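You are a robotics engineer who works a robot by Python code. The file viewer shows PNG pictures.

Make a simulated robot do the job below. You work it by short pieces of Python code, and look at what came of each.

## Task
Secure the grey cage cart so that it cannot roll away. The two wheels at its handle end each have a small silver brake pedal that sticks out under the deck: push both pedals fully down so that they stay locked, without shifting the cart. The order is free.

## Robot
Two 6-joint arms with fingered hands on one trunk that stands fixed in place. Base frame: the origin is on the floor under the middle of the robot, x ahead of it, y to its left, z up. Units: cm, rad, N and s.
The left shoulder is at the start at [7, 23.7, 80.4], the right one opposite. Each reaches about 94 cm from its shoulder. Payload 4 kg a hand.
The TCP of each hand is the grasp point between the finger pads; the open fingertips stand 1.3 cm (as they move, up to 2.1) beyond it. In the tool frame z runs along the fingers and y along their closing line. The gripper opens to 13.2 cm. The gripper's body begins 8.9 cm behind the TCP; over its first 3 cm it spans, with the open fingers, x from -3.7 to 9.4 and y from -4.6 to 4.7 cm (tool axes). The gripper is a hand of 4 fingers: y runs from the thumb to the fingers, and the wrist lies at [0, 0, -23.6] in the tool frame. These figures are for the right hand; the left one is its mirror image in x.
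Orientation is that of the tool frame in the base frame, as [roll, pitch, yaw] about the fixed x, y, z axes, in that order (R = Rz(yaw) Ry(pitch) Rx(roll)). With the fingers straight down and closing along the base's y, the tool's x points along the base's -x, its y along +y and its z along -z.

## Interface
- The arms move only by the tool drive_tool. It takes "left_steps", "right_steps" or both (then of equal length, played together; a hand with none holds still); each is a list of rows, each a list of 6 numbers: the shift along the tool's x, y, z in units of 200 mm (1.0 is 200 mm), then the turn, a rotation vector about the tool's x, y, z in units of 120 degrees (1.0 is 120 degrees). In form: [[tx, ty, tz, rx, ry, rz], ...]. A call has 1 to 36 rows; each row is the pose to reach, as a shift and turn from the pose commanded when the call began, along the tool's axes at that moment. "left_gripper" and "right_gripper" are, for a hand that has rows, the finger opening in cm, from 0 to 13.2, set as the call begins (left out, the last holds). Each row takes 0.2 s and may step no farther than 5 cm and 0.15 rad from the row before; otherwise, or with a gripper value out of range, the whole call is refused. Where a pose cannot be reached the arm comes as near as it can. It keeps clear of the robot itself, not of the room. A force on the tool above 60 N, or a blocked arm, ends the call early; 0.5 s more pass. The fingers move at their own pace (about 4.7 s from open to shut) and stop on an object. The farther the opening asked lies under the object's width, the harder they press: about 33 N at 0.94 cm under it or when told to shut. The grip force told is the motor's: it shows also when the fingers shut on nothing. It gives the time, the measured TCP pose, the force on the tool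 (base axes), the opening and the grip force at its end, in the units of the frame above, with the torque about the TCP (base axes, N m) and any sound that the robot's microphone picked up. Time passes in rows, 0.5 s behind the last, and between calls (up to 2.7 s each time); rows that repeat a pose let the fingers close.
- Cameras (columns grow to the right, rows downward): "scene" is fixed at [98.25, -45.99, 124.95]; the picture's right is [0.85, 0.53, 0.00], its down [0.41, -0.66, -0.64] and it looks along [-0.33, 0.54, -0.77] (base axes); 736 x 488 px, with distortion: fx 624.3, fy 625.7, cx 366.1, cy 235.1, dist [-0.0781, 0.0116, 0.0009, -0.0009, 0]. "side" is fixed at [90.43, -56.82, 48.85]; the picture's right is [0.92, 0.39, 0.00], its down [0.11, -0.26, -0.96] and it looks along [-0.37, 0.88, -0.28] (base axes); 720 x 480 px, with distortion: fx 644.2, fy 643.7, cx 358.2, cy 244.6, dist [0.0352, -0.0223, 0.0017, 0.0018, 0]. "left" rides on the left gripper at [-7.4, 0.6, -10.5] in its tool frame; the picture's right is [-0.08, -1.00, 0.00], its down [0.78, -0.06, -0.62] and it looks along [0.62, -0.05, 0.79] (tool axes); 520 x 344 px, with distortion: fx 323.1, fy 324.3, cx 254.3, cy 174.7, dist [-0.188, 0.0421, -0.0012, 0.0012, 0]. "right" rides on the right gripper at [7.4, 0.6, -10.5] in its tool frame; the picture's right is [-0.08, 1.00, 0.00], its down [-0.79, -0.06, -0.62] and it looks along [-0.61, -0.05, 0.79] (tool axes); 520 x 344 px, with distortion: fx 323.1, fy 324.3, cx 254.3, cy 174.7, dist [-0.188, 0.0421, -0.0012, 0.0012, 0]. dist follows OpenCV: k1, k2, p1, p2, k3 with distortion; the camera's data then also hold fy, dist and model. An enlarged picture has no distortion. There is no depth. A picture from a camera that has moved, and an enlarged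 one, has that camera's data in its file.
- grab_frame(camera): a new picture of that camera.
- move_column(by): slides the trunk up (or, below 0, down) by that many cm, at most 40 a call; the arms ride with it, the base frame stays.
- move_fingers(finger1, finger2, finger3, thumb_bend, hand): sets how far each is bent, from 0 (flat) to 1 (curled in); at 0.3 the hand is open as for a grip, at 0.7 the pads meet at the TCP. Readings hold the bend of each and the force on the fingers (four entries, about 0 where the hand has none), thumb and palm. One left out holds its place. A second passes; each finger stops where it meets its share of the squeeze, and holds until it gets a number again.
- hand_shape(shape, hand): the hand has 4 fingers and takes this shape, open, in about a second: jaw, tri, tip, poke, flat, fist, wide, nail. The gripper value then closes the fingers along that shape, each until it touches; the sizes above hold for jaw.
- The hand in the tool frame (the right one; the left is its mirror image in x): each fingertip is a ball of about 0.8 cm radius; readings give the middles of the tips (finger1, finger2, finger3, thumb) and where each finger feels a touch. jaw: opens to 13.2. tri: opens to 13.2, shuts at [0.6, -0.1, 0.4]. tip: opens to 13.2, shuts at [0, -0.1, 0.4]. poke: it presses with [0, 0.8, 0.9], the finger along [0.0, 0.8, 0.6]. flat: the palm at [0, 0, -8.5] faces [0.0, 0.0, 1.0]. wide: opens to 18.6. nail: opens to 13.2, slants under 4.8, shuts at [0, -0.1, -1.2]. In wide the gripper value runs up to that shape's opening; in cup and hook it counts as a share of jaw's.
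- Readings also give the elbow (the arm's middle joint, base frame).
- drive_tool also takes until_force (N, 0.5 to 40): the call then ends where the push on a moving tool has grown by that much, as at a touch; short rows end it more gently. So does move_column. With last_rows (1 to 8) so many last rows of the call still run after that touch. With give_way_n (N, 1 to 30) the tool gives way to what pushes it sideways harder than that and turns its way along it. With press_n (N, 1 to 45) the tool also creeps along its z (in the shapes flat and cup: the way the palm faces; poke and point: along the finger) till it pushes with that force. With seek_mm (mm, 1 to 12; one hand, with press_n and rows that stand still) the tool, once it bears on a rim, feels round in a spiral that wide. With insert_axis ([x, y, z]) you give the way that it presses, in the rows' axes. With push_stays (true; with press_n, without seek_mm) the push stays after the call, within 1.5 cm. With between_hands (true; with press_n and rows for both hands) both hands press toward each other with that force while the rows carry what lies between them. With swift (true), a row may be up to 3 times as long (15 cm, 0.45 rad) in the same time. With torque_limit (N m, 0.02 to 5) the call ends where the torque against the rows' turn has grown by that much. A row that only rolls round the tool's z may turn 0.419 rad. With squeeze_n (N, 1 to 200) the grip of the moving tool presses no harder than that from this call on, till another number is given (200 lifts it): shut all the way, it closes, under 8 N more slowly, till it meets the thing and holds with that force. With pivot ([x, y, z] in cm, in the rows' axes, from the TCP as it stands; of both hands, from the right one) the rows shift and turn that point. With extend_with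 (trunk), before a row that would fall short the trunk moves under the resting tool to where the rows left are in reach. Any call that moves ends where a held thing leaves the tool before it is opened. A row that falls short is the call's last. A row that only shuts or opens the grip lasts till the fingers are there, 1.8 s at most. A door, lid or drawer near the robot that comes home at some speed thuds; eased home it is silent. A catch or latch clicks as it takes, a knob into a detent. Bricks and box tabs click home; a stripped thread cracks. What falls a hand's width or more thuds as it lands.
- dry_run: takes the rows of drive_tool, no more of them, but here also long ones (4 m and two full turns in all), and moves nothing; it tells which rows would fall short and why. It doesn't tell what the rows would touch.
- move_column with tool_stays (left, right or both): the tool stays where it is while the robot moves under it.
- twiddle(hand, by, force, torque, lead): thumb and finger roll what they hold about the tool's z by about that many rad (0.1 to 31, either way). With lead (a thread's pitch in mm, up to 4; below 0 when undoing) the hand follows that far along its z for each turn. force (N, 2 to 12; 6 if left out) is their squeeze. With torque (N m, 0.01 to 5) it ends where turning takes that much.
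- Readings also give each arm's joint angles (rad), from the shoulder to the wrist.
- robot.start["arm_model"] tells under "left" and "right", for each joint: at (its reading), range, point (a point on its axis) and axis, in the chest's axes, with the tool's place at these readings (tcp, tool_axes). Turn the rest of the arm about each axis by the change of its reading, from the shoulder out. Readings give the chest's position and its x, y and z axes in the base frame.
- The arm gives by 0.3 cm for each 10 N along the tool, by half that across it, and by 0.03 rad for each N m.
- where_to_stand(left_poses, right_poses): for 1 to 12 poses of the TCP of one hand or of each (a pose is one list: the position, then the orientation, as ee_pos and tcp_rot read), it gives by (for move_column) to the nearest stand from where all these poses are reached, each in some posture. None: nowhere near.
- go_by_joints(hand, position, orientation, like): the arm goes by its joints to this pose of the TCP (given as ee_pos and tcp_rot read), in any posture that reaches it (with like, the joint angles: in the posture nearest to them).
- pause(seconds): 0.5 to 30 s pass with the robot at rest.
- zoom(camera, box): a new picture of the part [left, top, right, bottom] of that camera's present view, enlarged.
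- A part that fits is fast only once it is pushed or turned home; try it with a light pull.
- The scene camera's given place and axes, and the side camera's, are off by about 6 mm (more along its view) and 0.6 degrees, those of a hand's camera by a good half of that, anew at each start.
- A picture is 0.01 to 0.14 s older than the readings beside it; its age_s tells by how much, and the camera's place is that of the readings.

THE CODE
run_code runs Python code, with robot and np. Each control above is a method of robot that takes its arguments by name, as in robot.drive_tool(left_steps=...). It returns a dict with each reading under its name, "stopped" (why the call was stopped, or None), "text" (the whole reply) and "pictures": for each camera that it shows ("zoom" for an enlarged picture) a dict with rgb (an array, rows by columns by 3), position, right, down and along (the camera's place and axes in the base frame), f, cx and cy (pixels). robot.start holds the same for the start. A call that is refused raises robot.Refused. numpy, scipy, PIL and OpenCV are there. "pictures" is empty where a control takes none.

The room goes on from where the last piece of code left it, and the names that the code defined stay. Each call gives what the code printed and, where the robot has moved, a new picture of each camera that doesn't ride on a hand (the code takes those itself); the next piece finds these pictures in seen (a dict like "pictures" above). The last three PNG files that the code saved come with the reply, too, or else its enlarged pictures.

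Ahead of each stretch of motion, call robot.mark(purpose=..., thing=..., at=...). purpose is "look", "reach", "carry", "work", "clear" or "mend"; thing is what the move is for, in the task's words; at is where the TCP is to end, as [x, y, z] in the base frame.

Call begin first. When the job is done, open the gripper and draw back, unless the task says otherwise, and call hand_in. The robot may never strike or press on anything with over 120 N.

Request:
begin()

```text
The code runs in /workdir/runs/start0.
t: 0.0
left_ee_pos: [23.96, 74.57, 25.44]
left_tcp_rot: [3.141, 0.001, -3.141]
left_contact_force: [-0.2, 0.4, 0.5]
left_moment: [-0.02, 0.01, -0.03]
left_opening: 13.17
left_finger_force: 0.0
left_shape: jaw
left_bend: [0.3, 0.3, 0.3, 0.3]
left_finger forces: [0.0, 0.0, 0.0, 0.1, 0.0, 0.0]
left_fingertips: [[-2.29, 7.32, 0.43], [0.03, 7.43, 0.49], [2.32, 7.43, 0.52], [0.03, -7.63, 0.38]]
left_joint angles: [-0.7, 1.321, 0.0, 1.154, 1.688, -0.843, 1.018]
left_elbow: [3.73, 58.61, 71.58]
right_ee_pos: [57.83, -23.73, 29.78]
right_tcp_rot: [-3.142, 0.0, -3.141]
right_contact_force: [0.4, 0.0, 0.2]
right_moment: [-0.04, 0.01, 0.0]
right_opening: 13.19
right_finger_force: 0.1
right_shape: jaw
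right_bend: [0.3, 0.3, 0.3, 0.3]
right_finger forces: [0.0, 0.0, 0.0, 0.0, 0.1, 0.0]
right_fingertips: [[2.32, 7.43, 0.49], [0.01, 7.4, 0.54], [-2.3, 7.37, 0.52], [-0.02, -7.46, 0.37]]
right_joint angles: [0.401, 0.0, 0.0, 1.403, 0.0, -1.803, -1.571]
right_elbow: [23.78, -23.79, 48.87]
trunk travel left (down, up): [-28.7, 65.3]
chest position: [-0.0, 0.03, 80.28]
chest axes: [[1.0, -0.0001, -0.0003], [0.0001, 1.0, -0.0001], [0.0003, 0.0001, 1.0]]
at 0 s; pictures: scene, side
```

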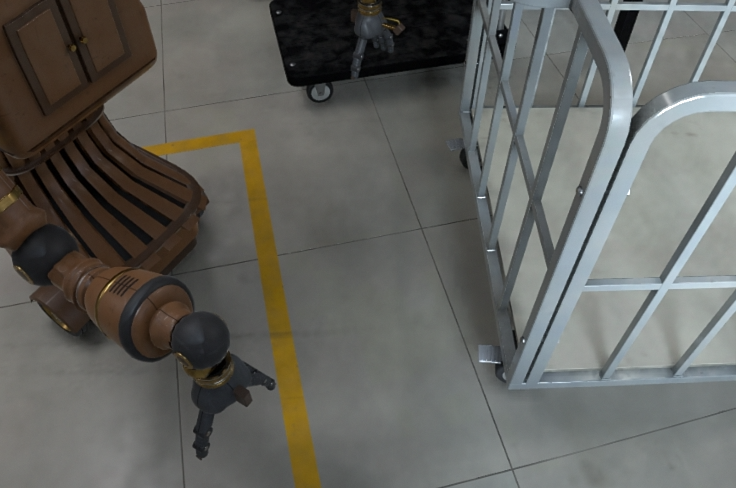

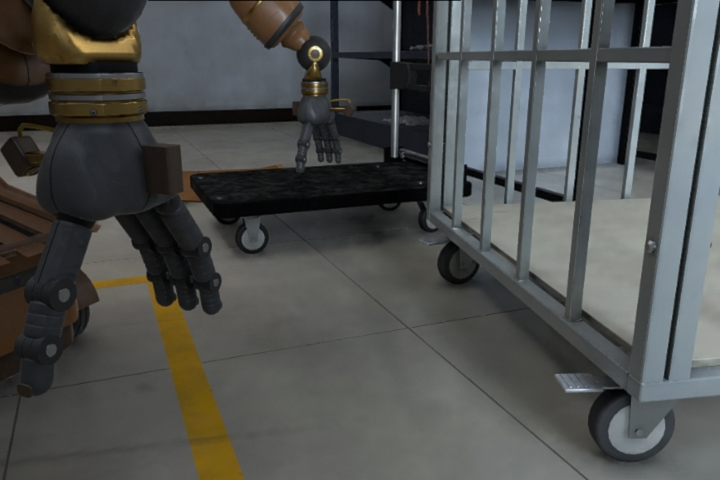

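```python
import numpy as np, cv2
from PIL import Image
print(robot.start.keys())
print(robot.start['arm_model'])
Z={}
for nm,cam,box in [('s1','scene',[455,320,545,400]),('d1','side',[540,350,690,470]),('s2','scene',[425,115,495,185]),('d2','side',[405,215,495,295])]:
    r=robot.zoom(camera=cam,box=box)
    Z[nm]=r['pictures']['zoom']
    p=Z[nm]
    print(nm,p['rgb'].shape,{k:v for k,v in p.items() if k!='rgb'})
    Image.fromarray(p['rgb']).save(nm+'.png')
```

```text
dict_keys(['stopped', 'text', 't', 'left_ee_pos', 'left_tcp_rot', 'left_contact_force', 'left_moment', 'left_opening', 'left_finger_force', 'left_shape', 'left_bend', 'left_finger forces', 'left_fingertips', 'left_joint angles', 'left_elbow', 'right_ee_pos', 'right_tcp_rot', 'right_contact_force', 'right_moment', 'right_opening', 'right_finger_force', 'right_shape', 'right_bend', 'right_finger forces', 'right_fingertips', 'right_joint angles', 'right_elbow', 'trunk travel left (down, up)', 'chest position', 'chest axes', 'pictures', 'arm_model'])
{'left': {'at': [-0.69935, 1.32069, 0.0, 1.15384, 1.68756, -0.84282, 1.01805], 'range': [[-1.15192, 2.96706], [-0.40143, 2.56563], [0.0, 0.0], [0.03491, 2.51327], [-2.86234, 2.86234], [-2.00713, 2.00713], [-3.00197, 3.00197]], 'point': [[6.98, 16.37, 0.03], [6.98, 23.66, 0.03], [5.27, 34.08, -2.01], [3.66, 58.39, -8.77], [9.18, 65.45, -15.77], [23.94, 74.56, -31.21], [23.94, 74.56, -36.71]], 'axis': [[0.0, -1.0, -0.0001], [0.7655, 0.0001, -0.6435], [0.0, 0.0, 0.0], [-0.6235, -0.2475, -0.7417], [-0.6354, -0.3924, 0.6651], [0.5251, -0.851, -0.0004], [-0.0002, -0.0006, 1.0]], 'slides': [False, False, False, False, False, False, False], 'tcp': [23.95, 74.58, -54.85], 'tool_axes': [[-1.0, 0.0, -0.0002], [0.0, 1.0, 0.0006], [0.0002, 0.0006, -1.0]]}, 'right': {'at':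 [0.40108, 0.0, 0.0, 1.40237, 0.0, -1.80345, -1.5708], 'range': [[-1.15192, 2.96706], [-0.40143, 2.56563], [0.0, 0.0], [0.03491, 2.51327], [-2.86234, 2.86234], [-2.00713, 2.00713], [-3.00197, 3.00197]], 'point': [[6.98, -16.39, 0.02], [6.98, -23.68, 0.02], [11.18, -23.68, -9.87], [23.86, -23.68, -31.75], [35.22, -23.68, -32.27], [57.82, -23.68, -26.9], [57.82, -23.68, -32.4]], 'axis': [[0.0, -1.0, -0.0001], [-0.9205, 0.0001, -0.3907], [0.0, 0.0, 0.0], [0.0, -1.0, -0.0001], [0.973, 0.0, 0.2309], [0.0, -1.0, 0.0], [0.0003, 0.0, -1.0]], 'slides': [False, False, False, False, False, False, False], 'tcp': [57.83, -23.68, -50.54], 'tool_axes': [[-1.0, 0.0001, -0.0003], [0.0001, 1.0, 0.0], [0.0003, 0.0, -1.0]]}}
s1 (486, 736, 3) {'position': array([ 98.25, -45.99, 124.95]), 'right': array([0.8504, 0.5262, 0.    ]), 'down': array([ 0.4058, -0.6558, -0.6365]), 'along': array([-0.3349,  0.5413, -0.7712]), 'f': 3727.5, 'cx': -439.1, 'cy': -507.2, 'age_s': 0.027}
d1 (482, 720, 3) {'position': array([ 90.43, -56.82,  48.85]), 'right': array([0.9208, 0.39  , 0.    ]), 'down': array([ 0.1097, -0.2591, -0.9596]), 'along': array([-0.3742,  0.8836, -0.2814]), 'f': 2599.5, 'cx': -665.1, 'cy': -419.9, 'age_s': 0.028}
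s2 (486, 736, 3) {'position': array([ 98.25, -45.99, 124.95]), 'right': array([0.8504, 0.5262, 0.    ]), 'down': array([ 0.4058, -0.6558, -0.6365]), 'along': array([-0.3349,  0.5413, -0.7712]), 'f': 4299.9, 'cx': -282.5, 'cy': 831.1, 'age_s': 0.027}
d2 (482, 720, 3) {'position': array([ 90.43, -56.82,  48.85]), 'right': array([0.9208, 0.39  , 0.    ]), 'down': array([ 0.1097, -0.2591, -0.9596]), 'along': array([-0.3742,  0.8836, -0.2814]), 'f': 3883.3, 'cx': -192.3, 'cy': 178.3, 'age_s': 0.028}
at 0 s; pictures: d1.png, s2.png, d2.png
```

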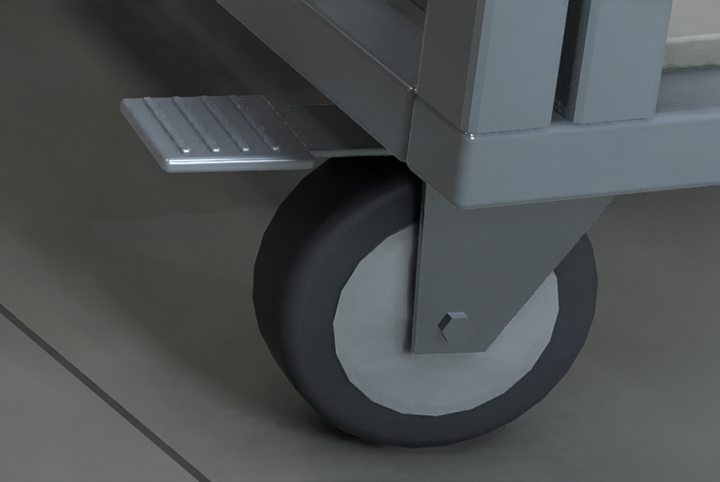

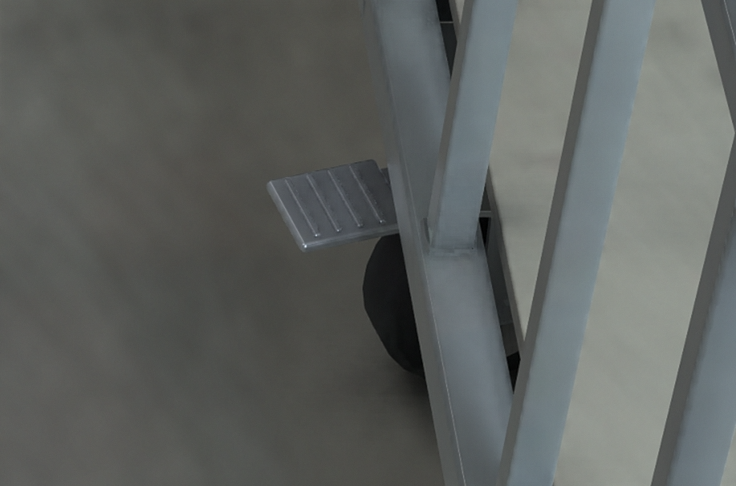

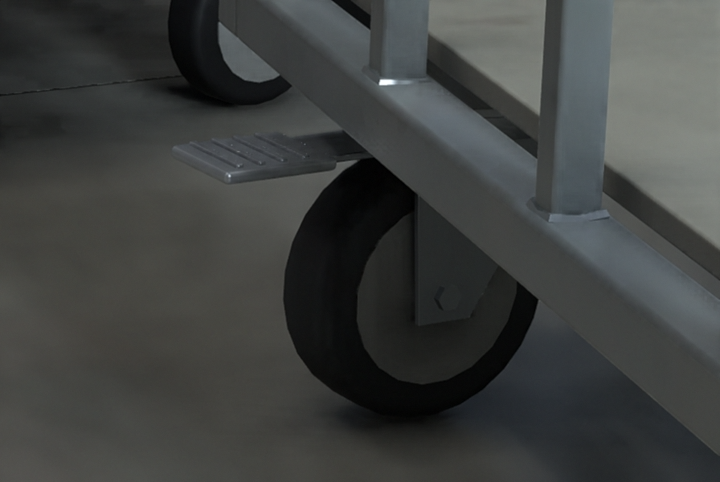

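View /workdir/runs/start0/s1.png

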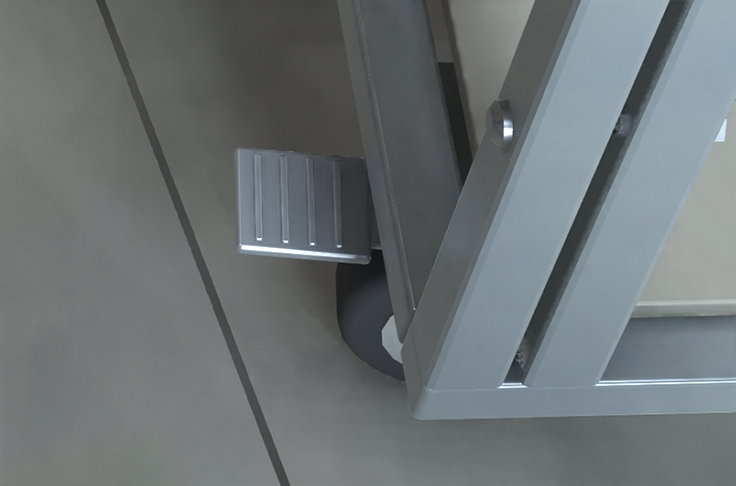

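```python
def ray(p,u,v):
    if 'dist' in p and p.get('dist') is not None:
        K=np.array([[p['f'],0,p['cx']],[0,p.get('fy',p['f']),p['cy']],[0,0,1]])
        x,y=cv2.undistortPoints(np.array([[[u,v]]],float),K,np.array(p['dist'],float))[0,0]
    else:
        x,y=(u-p['cx'])/p['f'],(v-p['cy'])/p['f']
    d=x*np.array(p['right'])+y*np.array(p['down'])+np.array(p['along'])
    return np.array(p['position'],float),d/np.linalg.norm(d)
def tri(*obs):
    A=np.zeros((3,3));b=np.zeros(3);rs=[]
    for p,u,v in obs:
        o,d=ray(p,u,v);M=np.eye(3)-np.outer(d,d);A+=M;b+=M@o;rs.append((o,M))
    X=np.linalg.solve(A,b)
    return X,[round(float(np.linalg.norm(M@(X-o))),2) for o,M in rs]
def onz(p,u,v,z):
    o,d=ray(p,u,v);return o+d*(z-o[2])/d[2]
def proj(p,X):
    d=np.array(X,float)-p['position'];c=np.array([d@p['right'],d@p['down'],d@p['along']])
    if p.get('dist') is not None:
        K=np.array([[p['f'],0,p['cx']],[0,p.get('fy',p['f']),p['cy']],[0,0,1]])
        return cv2.projectPoints(c.reshape(1,3),np.zeros(3),np.zeros(3),K,np.array(p['dist'],float))[0].ravel()
    return np.array([p['cx']+p['f']*c[0]/c[2],p['cy']+p['f']*c[1]/c[2]])
np.set_printoptions(precision=2,suppress=True)
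P1=[];P2=[]
for a,b in [((236,149),(122,100)),((239,249),(167,162)),((370,260),(313,160)),((364,158),(264,96))]:
    X,e=tri((Z['s1'],*a),(Z['d1'],*b));print(X,e);P1.append(X)
print('corner',tri((Z['s1'],415,417),(Z['d1'],459,207)),tri((Z['s1'],424,388),(Z['d1'],469,134)))
for a,b in [((267,183),(173,149)),((304,246),(228,176)),((374,160),(279,133))]:
    X,e=tri((Z['s2'],*a),(Z['d2'],*b));print(X,e);P2.append(X)
print(onz(Z['d2'],335,162,P2[2][2]))
S=robot.start['pictures']
print({k:v for k,v in S['scene'].items() if k!='rgb'})
for c in ['left','right']:
    r=robot.grab_frame(camera=c);Image.fromarray(r['pictures'][c]['rgb']).save(c+'.png')
Image.fromarray(S['scene']['rgb']).resize((1472,976)).save('sc.png')
```

```text
[84.14 22.1   9.55] [0.19, 0.19]
[85.89 18.64  9.47] [0.19, 0.19]
[89.93 20.64  9.42] [0.24, 0.24]
[88.2  24.08  9.6 ] [0.29, 0.29]
corner (array([93.76, 14.77, 11.81]), [0.32, 0.32]) (array([93.73, 14.59, 14.15]), [0.34, 0.34])
[49.26 74.69  9.76] [0.04, 0.04]
[52.13 72.23  9.71] [0.03, 0.03]
[52.3  78.07  9.83] [0.04, 0.04]
[55.31 75.09  9.83]
{'position': array([ 98.25, -45.99, 124.95]), 'right': array([0.85, 0.53, 0.  ]), 'down': array([ 0.41, -0.66, -0.64]), 'along': array([-0.33,  0.54, -0.77]), 'f': 624.3, 'cx': 366.1, 'cy': 235.1, 'fy': 625.7, 'dist': array([-0.08,  0.01,  0.  , -0.  ,  0.  ]), 'model': 'radial', 'age_s': 0.027}
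at 0 s; pictures: left.png, right.png, sc.png
```

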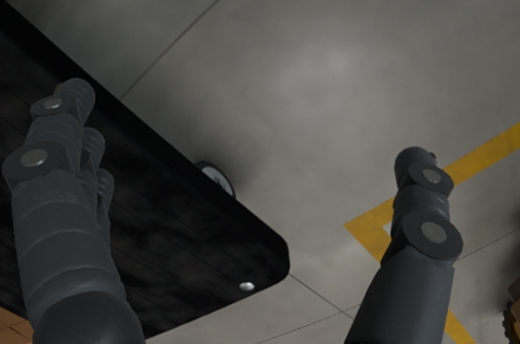

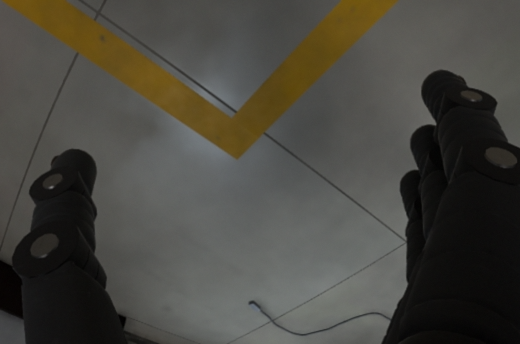

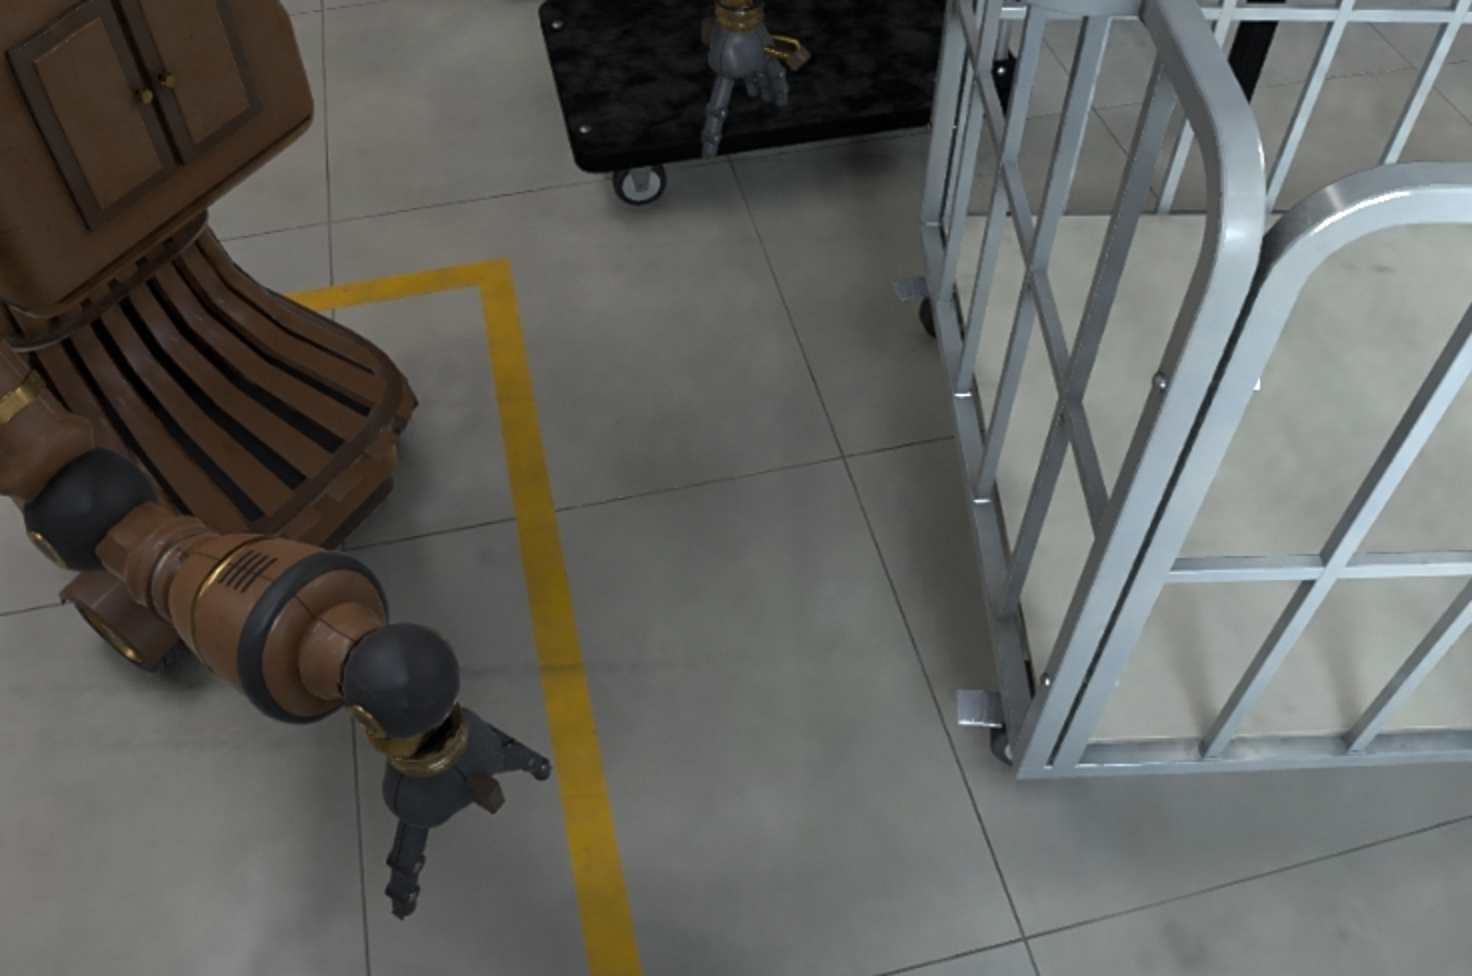

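```python
def zm(nm,cam,box):
    r=robot.zoom(camera=cam,box=box);Z[nm]=r['pictures']['zoom'];Image.fromarray(Z[nm]['rgb']).save(nm+'.png');return Z[nm]
def sheet(nms,out):
    ims=[Z[n]['rgb'] for n in nms]
    H=max(i.shape[0] for i in ims);W=max(i.shape[1] for i in ims)
    rows=(len(ims)+1)//2
    c=np.zeros((500*rows,1500,3),np.uint8)
    for k,i in enumerate(ims):
        c[(k//2)*500:(k//2)*500+i.shape[0],(k%2)*750:(k%2)*750+i.shape[1]]=i
    Image.fromarray(c).save(out)
zm('sf','scene',[380,195,500,275]);zm('df','side',[370,285,490,365])
zm('sy','scene',[200,95,320,175]);zm('dy','side',[110,240,230,320])
zm('sh','scene',[170,350,350,470]);zm('dh','side',[0,240,240,400])
zm('sl','scene',[290,20,410,110]);zm('dl','side',[210,130,390,260])
zm('st','scene',[430,0,670,160]);zm('dt','side',[380,0,720,240])
zm('sb','scene',[400,90,580,270]);zm('db','side',[400,180,720,420])
sheet(['sf','df','sy','dy'],'A.png');sheet(['sh','dh','sl','dl'],'B.png');sheet(['st','dt','sb','db'],'C.png')
```

```text
at 0 s; pictures: A.png, B.png, C.png
```

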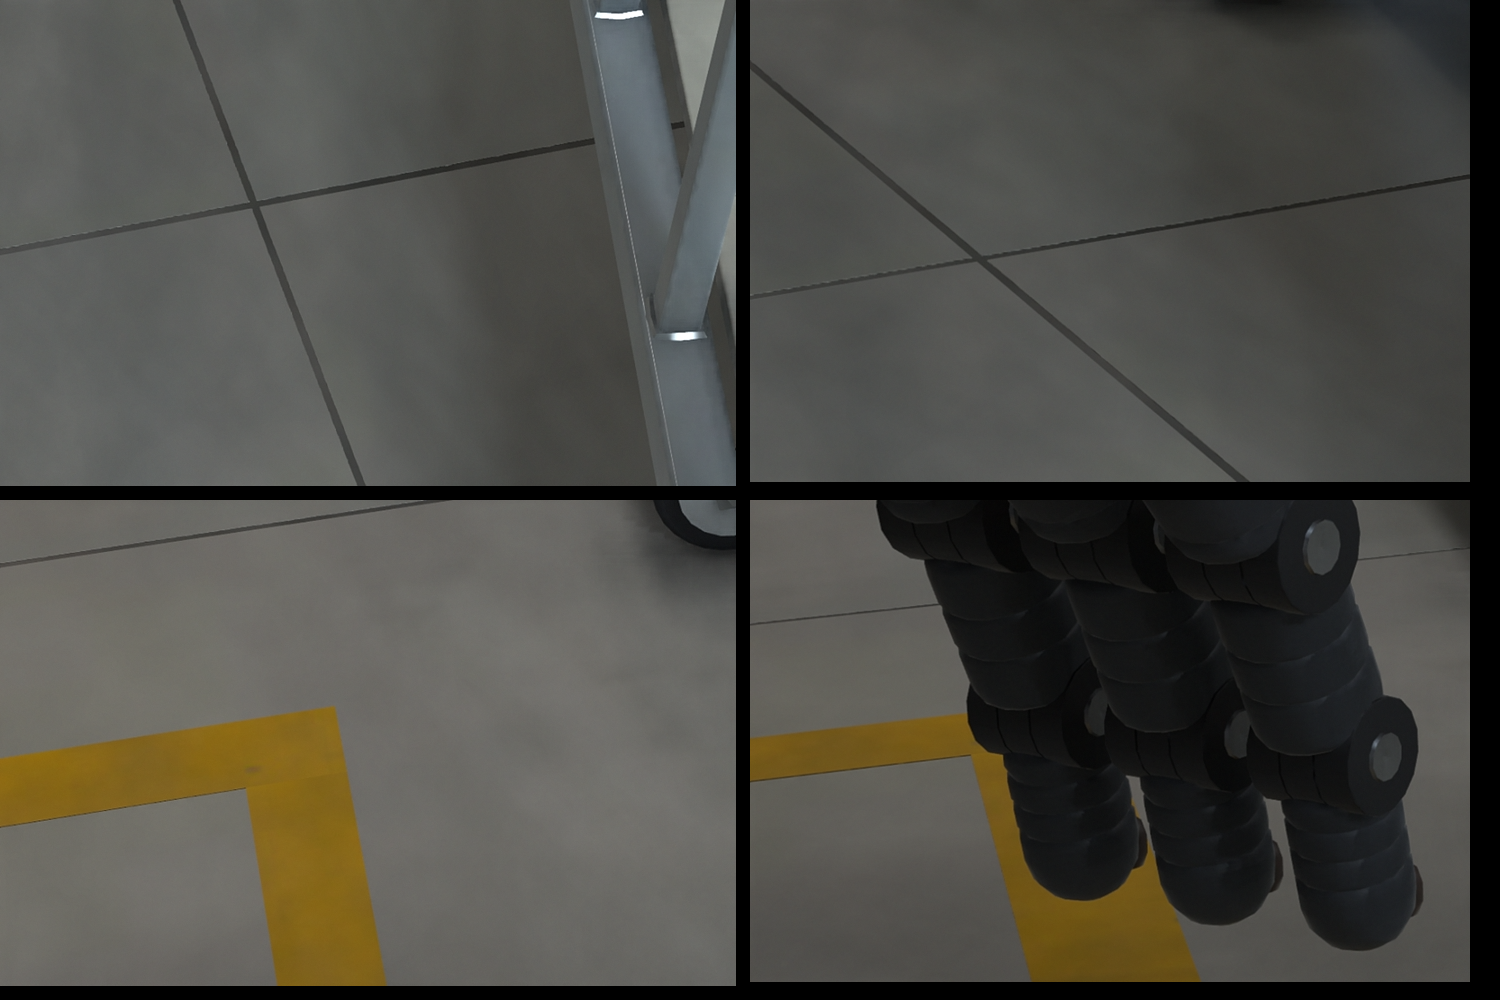

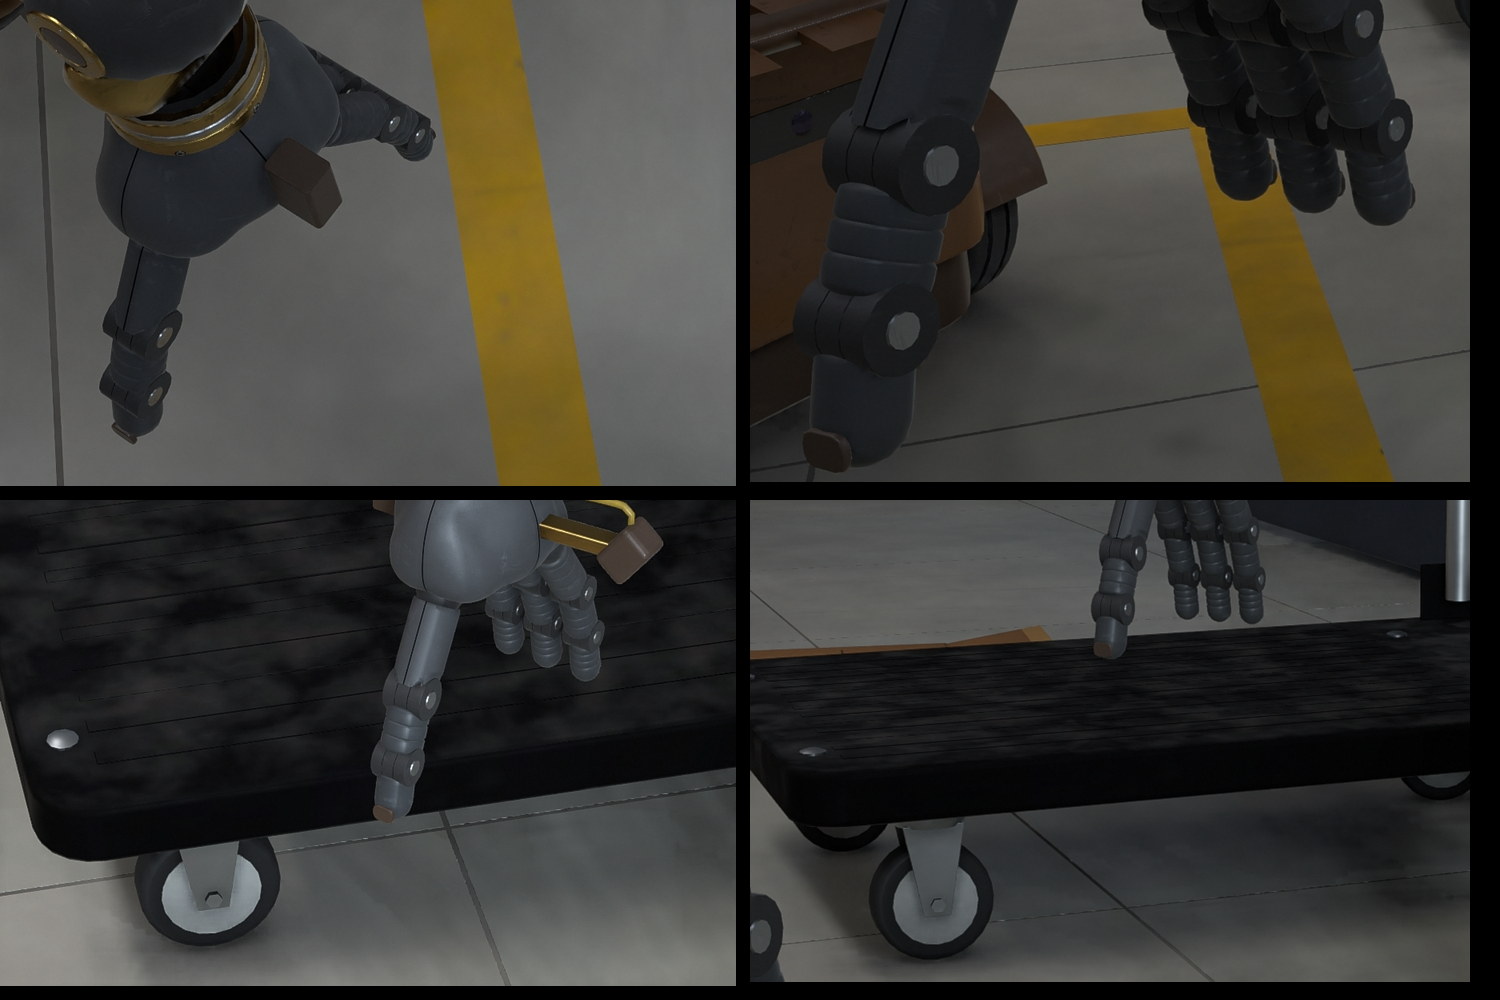

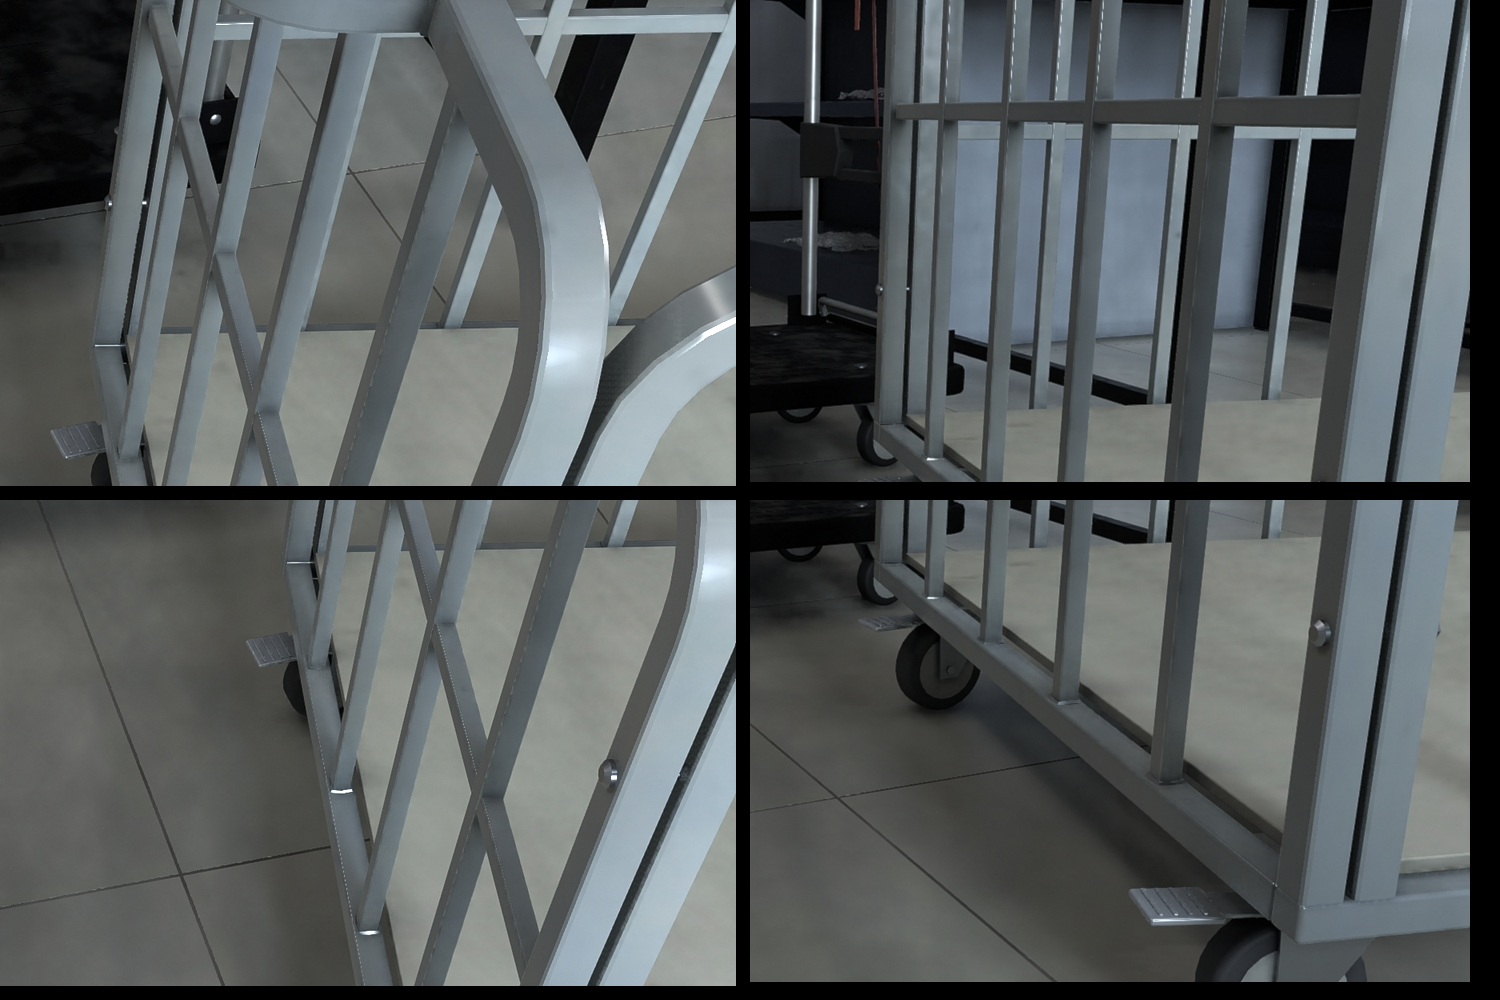

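```python
from scipy.spatial.transform import Rotation as Ro
from scipy.optimize import least_squares
st=robot.start
def Rm(rpy): return Ro.from_euler('xyz',rpy).as_matrix()
def tips(r,h): return np.array(r[h+'_ee_pos'])+np.array(r[h+'_fingertips'])@Rm(r[h+'_tcp_rot']).T
TR=tips(st,'right');TL=tips(st,'left')
print(TR,TL)
print('floor',tri((Z['sf'],255,204),(Z['df'],230,259)),tri((Z['sy'],247,288),(Z['dy'],222,255)))
for n,T in [('sh',TR),('dh',TR),('sl',TL),('dl',TL)]:
    print(n,[proj(Z[n],t) for t in T])
known=[('sh',TR[3],(137,412)),('sh',TR[2],(415,141)),('dh',TR[3],(112,420)),('dh',TR[0],(492,171)),('dh',TR[1],(560,183)),('dh',TR[2],(632,196)),
('sl',TL[3],(393,304)),('sl',TL[0],(586,166)),('sl',TL[1],(546,153)),('sl',TL[2],(509,140)),
('dl',TL[3],(360,143)),('dl',TL[0],(501,111)),('dl',TL[1],(468,109)),('dl',TL[2],(436,107))]
floor=[(('sf',255,204),('df',230,259)),(('sy',247,288),('dy',222,255))]
free=[(('s1',236,149),('d1',122,100)),(('s1',239,249),('d1',167,162)),(('s1',370,260),('d1',313,160)),(('s1',364,158),('d1',264,96)),
(('s2',267,183),('d2',173,149)),(('s2',304,246),('d2',228,176)),(('s2',374,160),('d2',279,133)),
(('s1',415,417),('d1',459,207)),(('s1',424,388),('d1',469,134)),(('sb',286,63),('db',126,62)),(('sl',62,239),('dl',62,251)),(('sl',213,398),('dl',188,405)),(('s1',498,124),('db',567,133)),
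(('sb',332,290),('db',230,141)),(('sb',357,431),('db',306,200)),(('sb',483,297),('dt',465,97)),(('sb',436,122),('dt',346,100))]
def corr(p,x,cam):
    k=0 if cam=='s' else 6
    R=Ro.from_rotvec(x[k+3:k+6]).as_matrix()
    q=dict(p);q['position']=p['position']+x[k:k+3]
    for a in ['right','down','along']:q[a]=R@p[a]
    return q
def res(x):
    r=list(x[0:3]/0.6)+list(x[3:6]/0.008)+list(x[6:9]/0.6)+list(x[9:12]/0.008)
    for n,X,uv in known:
        o,d=ray(corr(Z[n],x,n[0]),*uv);r+=list(np.cross(X-o,d)/0.12)
    for grp,isf in [(floor,1),(free,0)]:
        for a,b in grp:
            pa,pb=corr(Z[a[0]],x,'s'),corr(Z[b[0]],x,'d')
            X,_=tri((pa,*a[1:]),(pb,*b[1:]));o,d=ray(pa,*a[1:])
            r+=list(np.cross(X-o,d)/(0.04 if isf else 0.1))
            if isf:r.append(X[2]/0.08)
    return np.array(r)
sol=least_squares(res,np.zeros(12),loss='soft_l1',x_scale=[1,1,1,.01,.01,.01]*2);cx=sol.x
print(cx*[1,1,1,57,57,57,1,1,1,57,57,57],sol.cost)
C=lambda n:corr(Z[n],cx,n[0])
F=[]
for a,b in free+floor:
    X,e=tri((C(a[0]),*a[1:]),(C(b[0]),*b[1:]));F.append(X);print(a,X,e)
```

```text
[[ 55.51 -16.3   29.29]
 [ 57.82 -16.33  29.24]
 [ 60.13 -16.36  29.26]
 [ 57.85 -31.19  29.41]] [[26.25 81.89 25.02]
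 [23.93 82.   24.95]
 [21.64 82.   24.92]
 [23.93 66.94 25.06]]
floor (array([54.66, 52.4 , -1.45]), [0.03, 0.03]) (array([-8.08, 52.94, -1.08]), [0.44, 0.44])
sh [array([303.17, 115.71]), array([345.95, 143.32]), array([389.15, 170.59]), array([106.61, 443.76])]
dh [array([490.56, 173.21]), array([557.86, 187.02]), array([627.23, 198.89]), array([110.83, 421.72])]
sl [array([571.53, 189.58]), array([533.92, 175.74]), array([496.1 , 162.77]), array([377.34, 325.69])]
dl [array([497.55, 111.78]), array([465.64, 110.33]), array([433.78, 108.7 ]), array([355.85, 145.03])]
[-0.17 -1.21  0.25 -0.29 -0.03 -0.11 -0.39  0.3  -0.29  0.07 -0.01 -0.  ] 8.476861804874925
('s1', 236, 149) [84.15 19.56 10.77] [0.02, 0.02]
('s1', 239, 249) [85.85 16.13 10.74] [0.0, 0.0]
('s1', 370, 260) [89.8  18.14 10.64] [0.0, 0.0]
('s1', 364, 158) [88.11 21.55 10.77] [0.06, 0.06]
('s2', 267, 183) [49.92 71.7  10.61] [0.05, 0.05]
('s2', 304, 246) [52.73 69.28 10.58] [0.02, 0.02]
('s2', 374, 160) [52.9  75.03 10.67] [0.02, 0.02]
('s1', 415, 417) [93.53 12.39 12.97] [0.03, 0.03]
('s1', 424, 388) [93.49 12.27 15.2 ] [0.06, 0.06]
('sb', 286, 63) [49.7  79.41 15.28] [0.29, 0.29]
('sl', 62, 239) [-2.13 73.56 15.12] [0.02, 0.02]
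('sl', 213, 398) [ 4.44 77.69  4.14] [0.05, 0.05]
('s1', 498, 124) [92.57 13.07 29.99] [0.02, 0.02]
('sb', 332, 290) [67.22 53.19 15.43] [0.2, 0.2]
('sb', 357, 431) [76.   39.65 15.52] [0.05, 0.05]
('sb', 483, 297) [85.02 26.44 49.41] [0.06, 0.06]
('sb', 436, 122) [76.32 39.89 49.39] [0.03, 0.03]
('sf', 255, 204) [55.35 49.35 -0.04] [0.01, 0.01]
('sy', 247, 288) [-6.46 50.44 -0.  ] [0.0, 0.0]
at 0 s; pictures: none, as the robot has not moved
```

```python
robot.mark(purpose="reach",thing="left brake pedal of the grey cage cart",at=[52.2,71.5,14])
r=robot.hand_shape(shape="poke",hand="left");print(r['text'])
zm('sl2','scene',[330,0,420,90]);zm('dl2','side',[270,70,370,180])
Z['hl']=robot.grab_frame(camera='left')['pictures']['left']
sheet(['sl2','dl2','hl'],'A.png')
```

```text
t: 1.6
left_ee_pos: [23.96, 74.57, 25.44]
left_tcp_rot: [3.141, 0.001, -3.141]
left_contact_force: [-0.1, 0.0, -0.3]
left_moment: [-0.03, 0.01, 0.0]
left_opening: 0.0
left_finger_force: 0.0
left_shape: poke
left_bend: [0.81, 0.78, 0.81, 0.88]
left_finger forces: [0.0, 0.1, 0.0, 0.0, 0.1, 0.0]
left_fingertips: [[-2.36, 0.96, -3.13], [-0.02, 1.29, -2.68], [2.32, 0.92, -3.07], [-0.04, 0.22, 0.5]]
left_joint angles: [-0.7, 1.321, 0.0, 1.154, 1.688, -0.843, 1.018]
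left_elbow: [3.73, 58.61, 71.58]
right_ee_pos: [57.83, -23.73, 29.78]
right_tcp_rot: [-3.142, 0.0, -3.141]
right_contact_force: [0.0, -0.1, -0.4]
right_moment: [-0.02, 0.0, -0.02]
right_opening: 13.19
right_finger_force: 0.1
right_shape: jaw
right_bend: [0.3, 0.3, 0.3, 0.3]
right_finger forces: [0.0, 0.1, 0.0, 0.0, 0.0, 0.0]
right_fingertips: [[2.32, 7.43, 0.49], [0.01, 7.4, 0.54], [-2.3, 7.37, 0.52], [-0.02, -7.46, 0.37]]
right_joint angles: [0.401, 0.0, 0.0, 1.403, 0.0, -1.803, -1.571]
right_elbow: [23.78, -23.79, 48.87]
trunk travel left (down, up): [-28.7, 65.3]
chest position: [-0.0, 0.03, 80.28]
chest axes: [[1.0, -0.0001, -0.0003], [0.0001, 1.0, -0.0001], [0.0003, 0.0001, 1.0]]
at 2 s; pictures: scene, side, sl2.png, dl2.png, A.png
```

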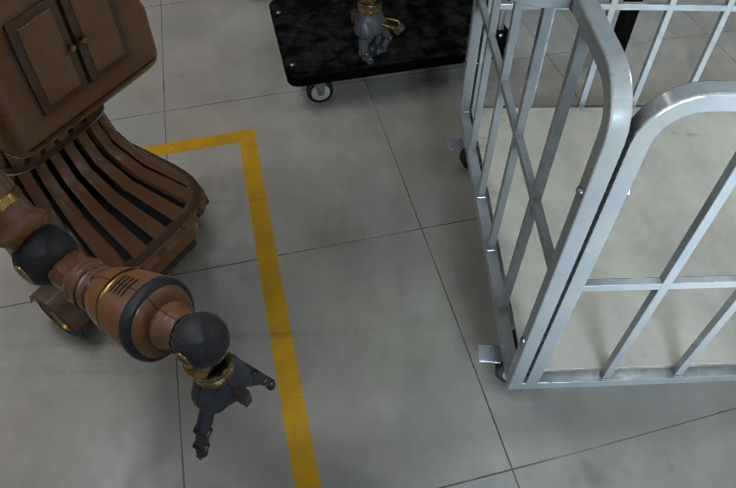

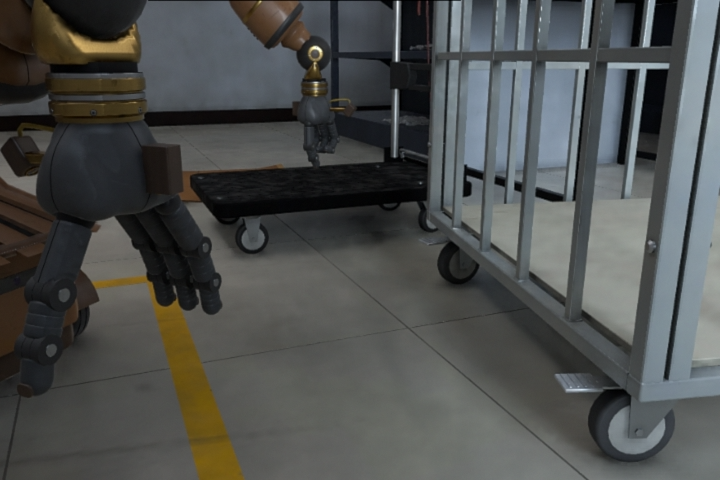

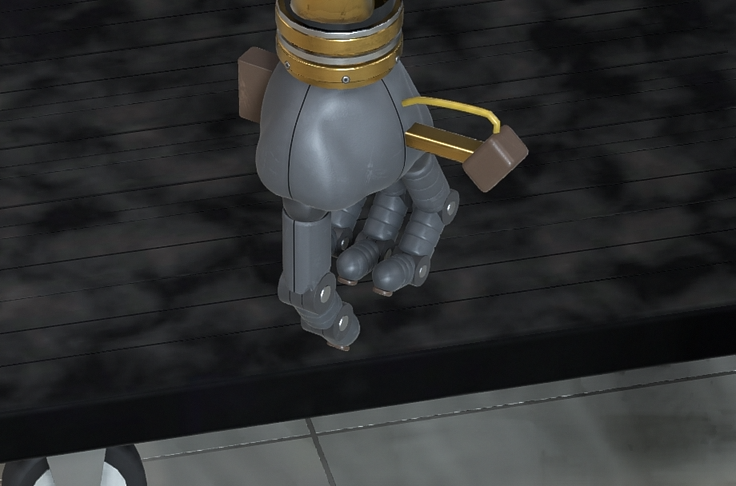

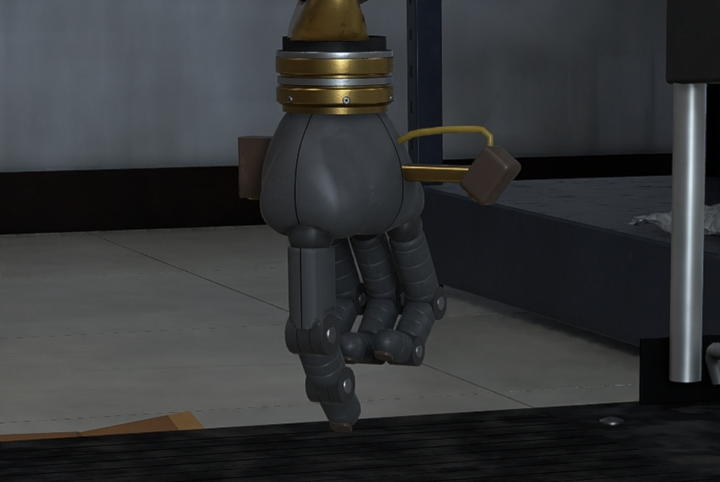

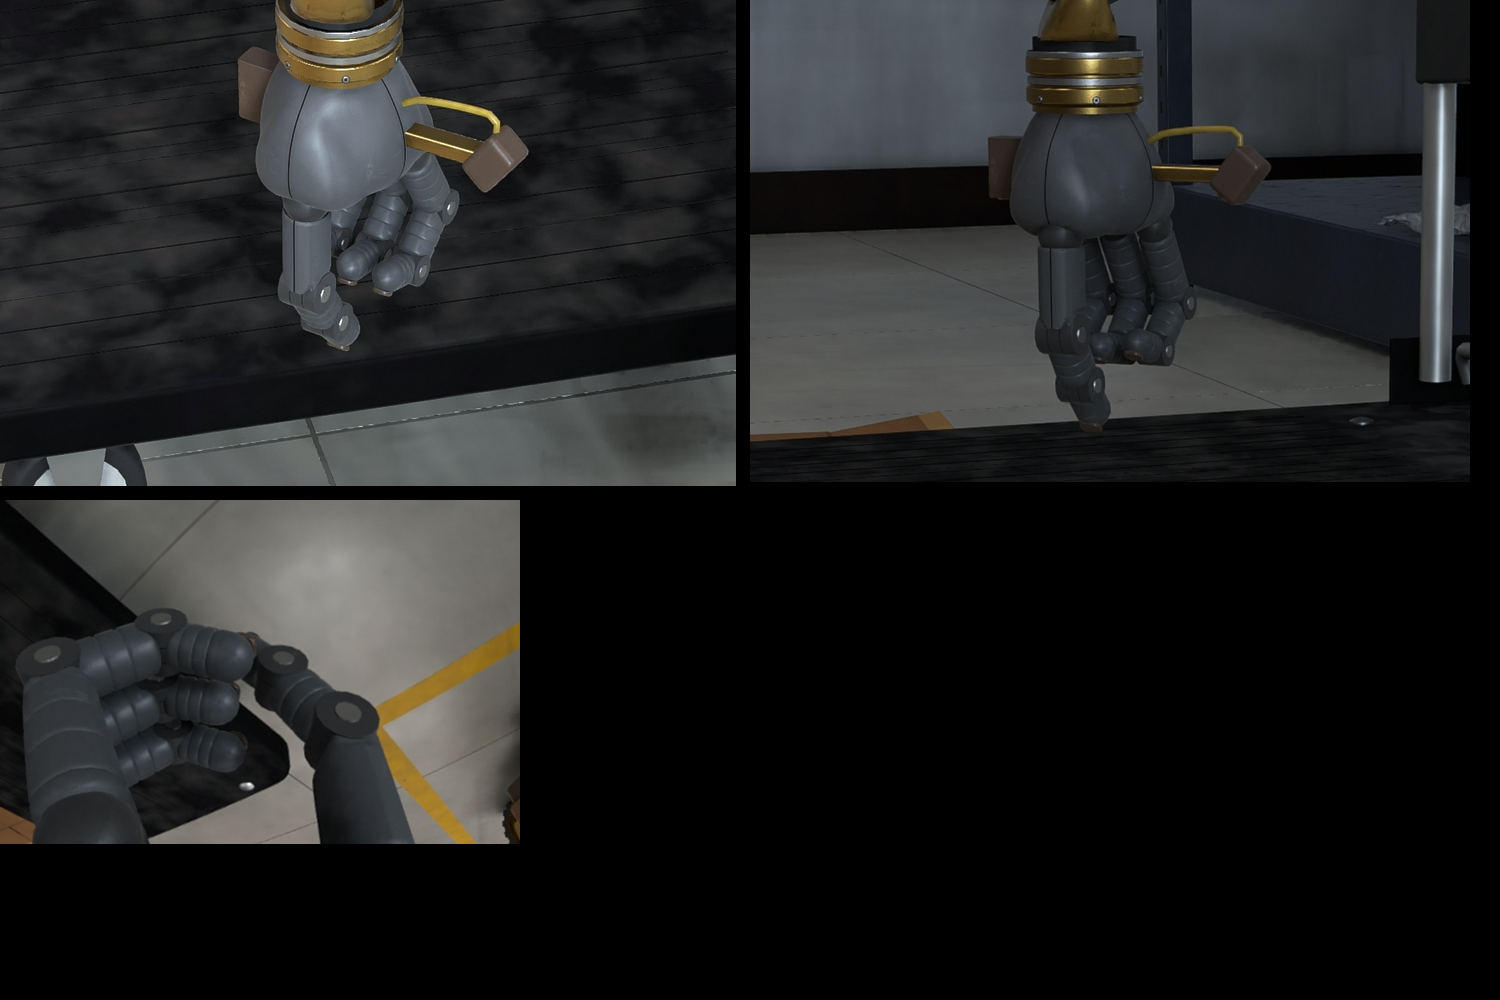

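```python
last=r
AM=st['arm_model']
def fk(h,q,cz=80.28):
    m=AM[h];T=np.eye(4);pts=[]
    for i in range(7):
        a=np.array(m['axis'][i]);p=np.array(m['point'][i])
        pts.append((T@np.r_[p,1])[:3]+[0,0,cz])
        if np.linalg.norm(a)<.5: continue
        R=Ro.from_rotvec(a/np.linalg.norm(a)*(q[i]-m['at'][i])).as_matrix()
        M=np.eye(4);M[:3,:3]=R;M[:3,3]=p-R@p;T=T@M
    return (T@np.r_[m['tcp'],1])[:3]+[0,0,cz],T[:3,:3]@np.array(m['tool_axes']).T,pts
def ik(h,p,R,q0,cz):
    idx=[0,1,3,4,5,6];rg=np.array(AM[h]['range'])[idx]
    def f(x):
        q=np.zeros(7);q[idx]=x;a,b,_=fk(h,q,cz)
        return np.r_[a-p,20*Ro.from_matrix(b@R.T).as_rotvec()]
    s=least_squares(f,np.clip(np.array(q0)[idx],rg[:,0]+1e-3,rg[:,1]-1e-3),bounds=(rg[:,0],rg[:,1]))
    q=np.zeros(7);q[idx]=s.x;return q,np.linalg.norm(s.fun)
def ori(yaw,th):
    yaw,th=np.radians([yaw,th]);f=np.array([np.cos(yaw),np.sin(yaw),0]);u=np.array([0,0,1.])
    z=f*np.sin(th)-u*np.cos(th);y=-f*np.cos(th)-u*np.sin(th);return np.c_[np.cross(y,z),y,z]
R0=Rm(last['left_tcp_rot']);p0=np.array(last['left_ee_pos'])
for a,b in [((326,294),(332,336)),((343,323),(348,386)),((422,271),(420,352)),((452,207),(441,304))]:
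    X,e=tri((C('sl2'),*a),(C('dl2'),*b));print('joint',R0.T@(X-p0),e)
print('black cart edge',[onz(corr(S['scene'],cx,'s'),u,v,15) for u,v in [(290,80),(465,54),(270,3)]])
print('base',[onz(corr(S['scene'],cx,'s'),u,v,z) for u,v,z in [(205,200,15),(165,270,15),(80,330,10),(32,297,18)]])
for cz in [80.28,55,53,51.6]:
  for nm,p,yaw in [('p2 hover',[49.5,68.5,18],42),('p2 low',[52.5,72,7.5],42),('p1 hover',[85,18,15],8),('p1 low',[87,18.8,7.5],8),('p1 low',[87,18.8,7.5],15)]:
    out=[]
    for q0 in [last['left_joint angles'],[.5,.5,0,.8,0,-.5,0],[.5,.5,0,.8,1.5,.5,-1.5],[.5,.5,0,.8,-1.5,.5,1.5],[.5,.5,0,.8,-1.5,-.5,-1.5]]:
        q,e=ik('left',np.array(p),ori(yaw,53),q0,cz)
        if e<.05 and not any(np.allclose(q,o,atol=.02) for o in out): out.append(q)
    print(cz,nm,yaw,out,fk('left',out[0],cz)[2][3] if out else None)
```

```text
joint [-1.01 -2.84 -3.88] [0.03, 0.03]
joint [-0.92 -1.03 -1.08] [0.06, 0.06]
joint [-3.04  3.19 -2.41] [0.08, 0.08]
joint [-3.09  5.9  -4.6 ] [0.03, 0.03]
black cart edge [array([ 1.66, 67.02, 15.  ]), array([ 39.09, 105.13,  15.  ]), array([-29.11,  97.69,  15.  ])]
base [array([11.88, 18.42, 15.  ]), array([18.1 , -2.13, 15.  ]), array([  9.7, -21.8,  10. ]), array([  0.93, -23.54,  18.  ])]
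80.28 p2 hover 42 [array([-0.03,  0.6 ,  0.  ,  1.  ,  2.8 ,  0.35,  1.24]), array([-0.03,  0.6 ,  0.  ,  0.99, -0.34, -0.35, -1.9 ])] [ 9.12 43.89 50.63]
80.28 p2 low 42 [] None
80.28 p1 hover 8 [] None
80.28 p1 low 8 [] None
80.28 p1 low 15 [] None
55 p2 hover 42 [] None
55 p2 low 42 [array([-0.15,  0.9 ,  0.  ,  1.37,  0.11, -0.63, -2.06])] [ 6.83 51.73 32.52]
55 p1 hover 8 [array([ 0.7 , -0.14,  0.  ,  0.94, -0.37, -0.75, -2.81])] [32.17 18.58 29.85]
55 p1 low 8 [array([ 0.94, -0.11,  0.  ,  0.28, -0.65, -0.37, -2.44])] [37.53 19.8  36.41]
55 p1 low 15 [] None
53 p2 hover 42 [] None
53 p2 low 42 [array([-0.18,  0.95,  0.  ,  1.43,  0.15, -0.67, -2.03])] [ 6.43 52.91 32.09]
53 p1 hover 8 [array([ 0.7 , -0.15,  0.  ,  1.  , -0.36, -0.8 , -2.84])] [32.18 18.45 27.88]
53 p1 low 8 [array([ 0.84, -0.11,  0.  ,  0.52, -0.49, -0.49, -2.63])] [35.68 19.66 31.7 ]
53 p1 low 15 [array([ 0.92, -0.14,  0.  ,  0.37, -0.77, -0.51, -2.27])] [37.07 18.58 33.97]
51.6 p2 hover 42 [] None
51.6 p2 low 42 [array([-0.2 ,  1.  ,  0.  ,  1.47,  0.17, -0.69, -2.  ])] [ 6.21 53.75 31.92]
51.6 p1 hover 8 [array([ 0.7 , -0.15,  0.  ,  1.03, -0.35, -0.84, -2.85])] [32.25 18.36 26.57]
51.6 p1 low 8 [array([ 0.82, -0.11,  0.  ,  0.61, -0.44, -0.55, -2.69])] [35.09 19.57 29.54]
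51.6 p1 low 15 [array([ 0.87, -0.15,  0.  ,  0.51, -0.69, -0.58, -2.39])] [36.11 18.47 31.16]
at 2 s; pictures: none, as the robot has not moved
```

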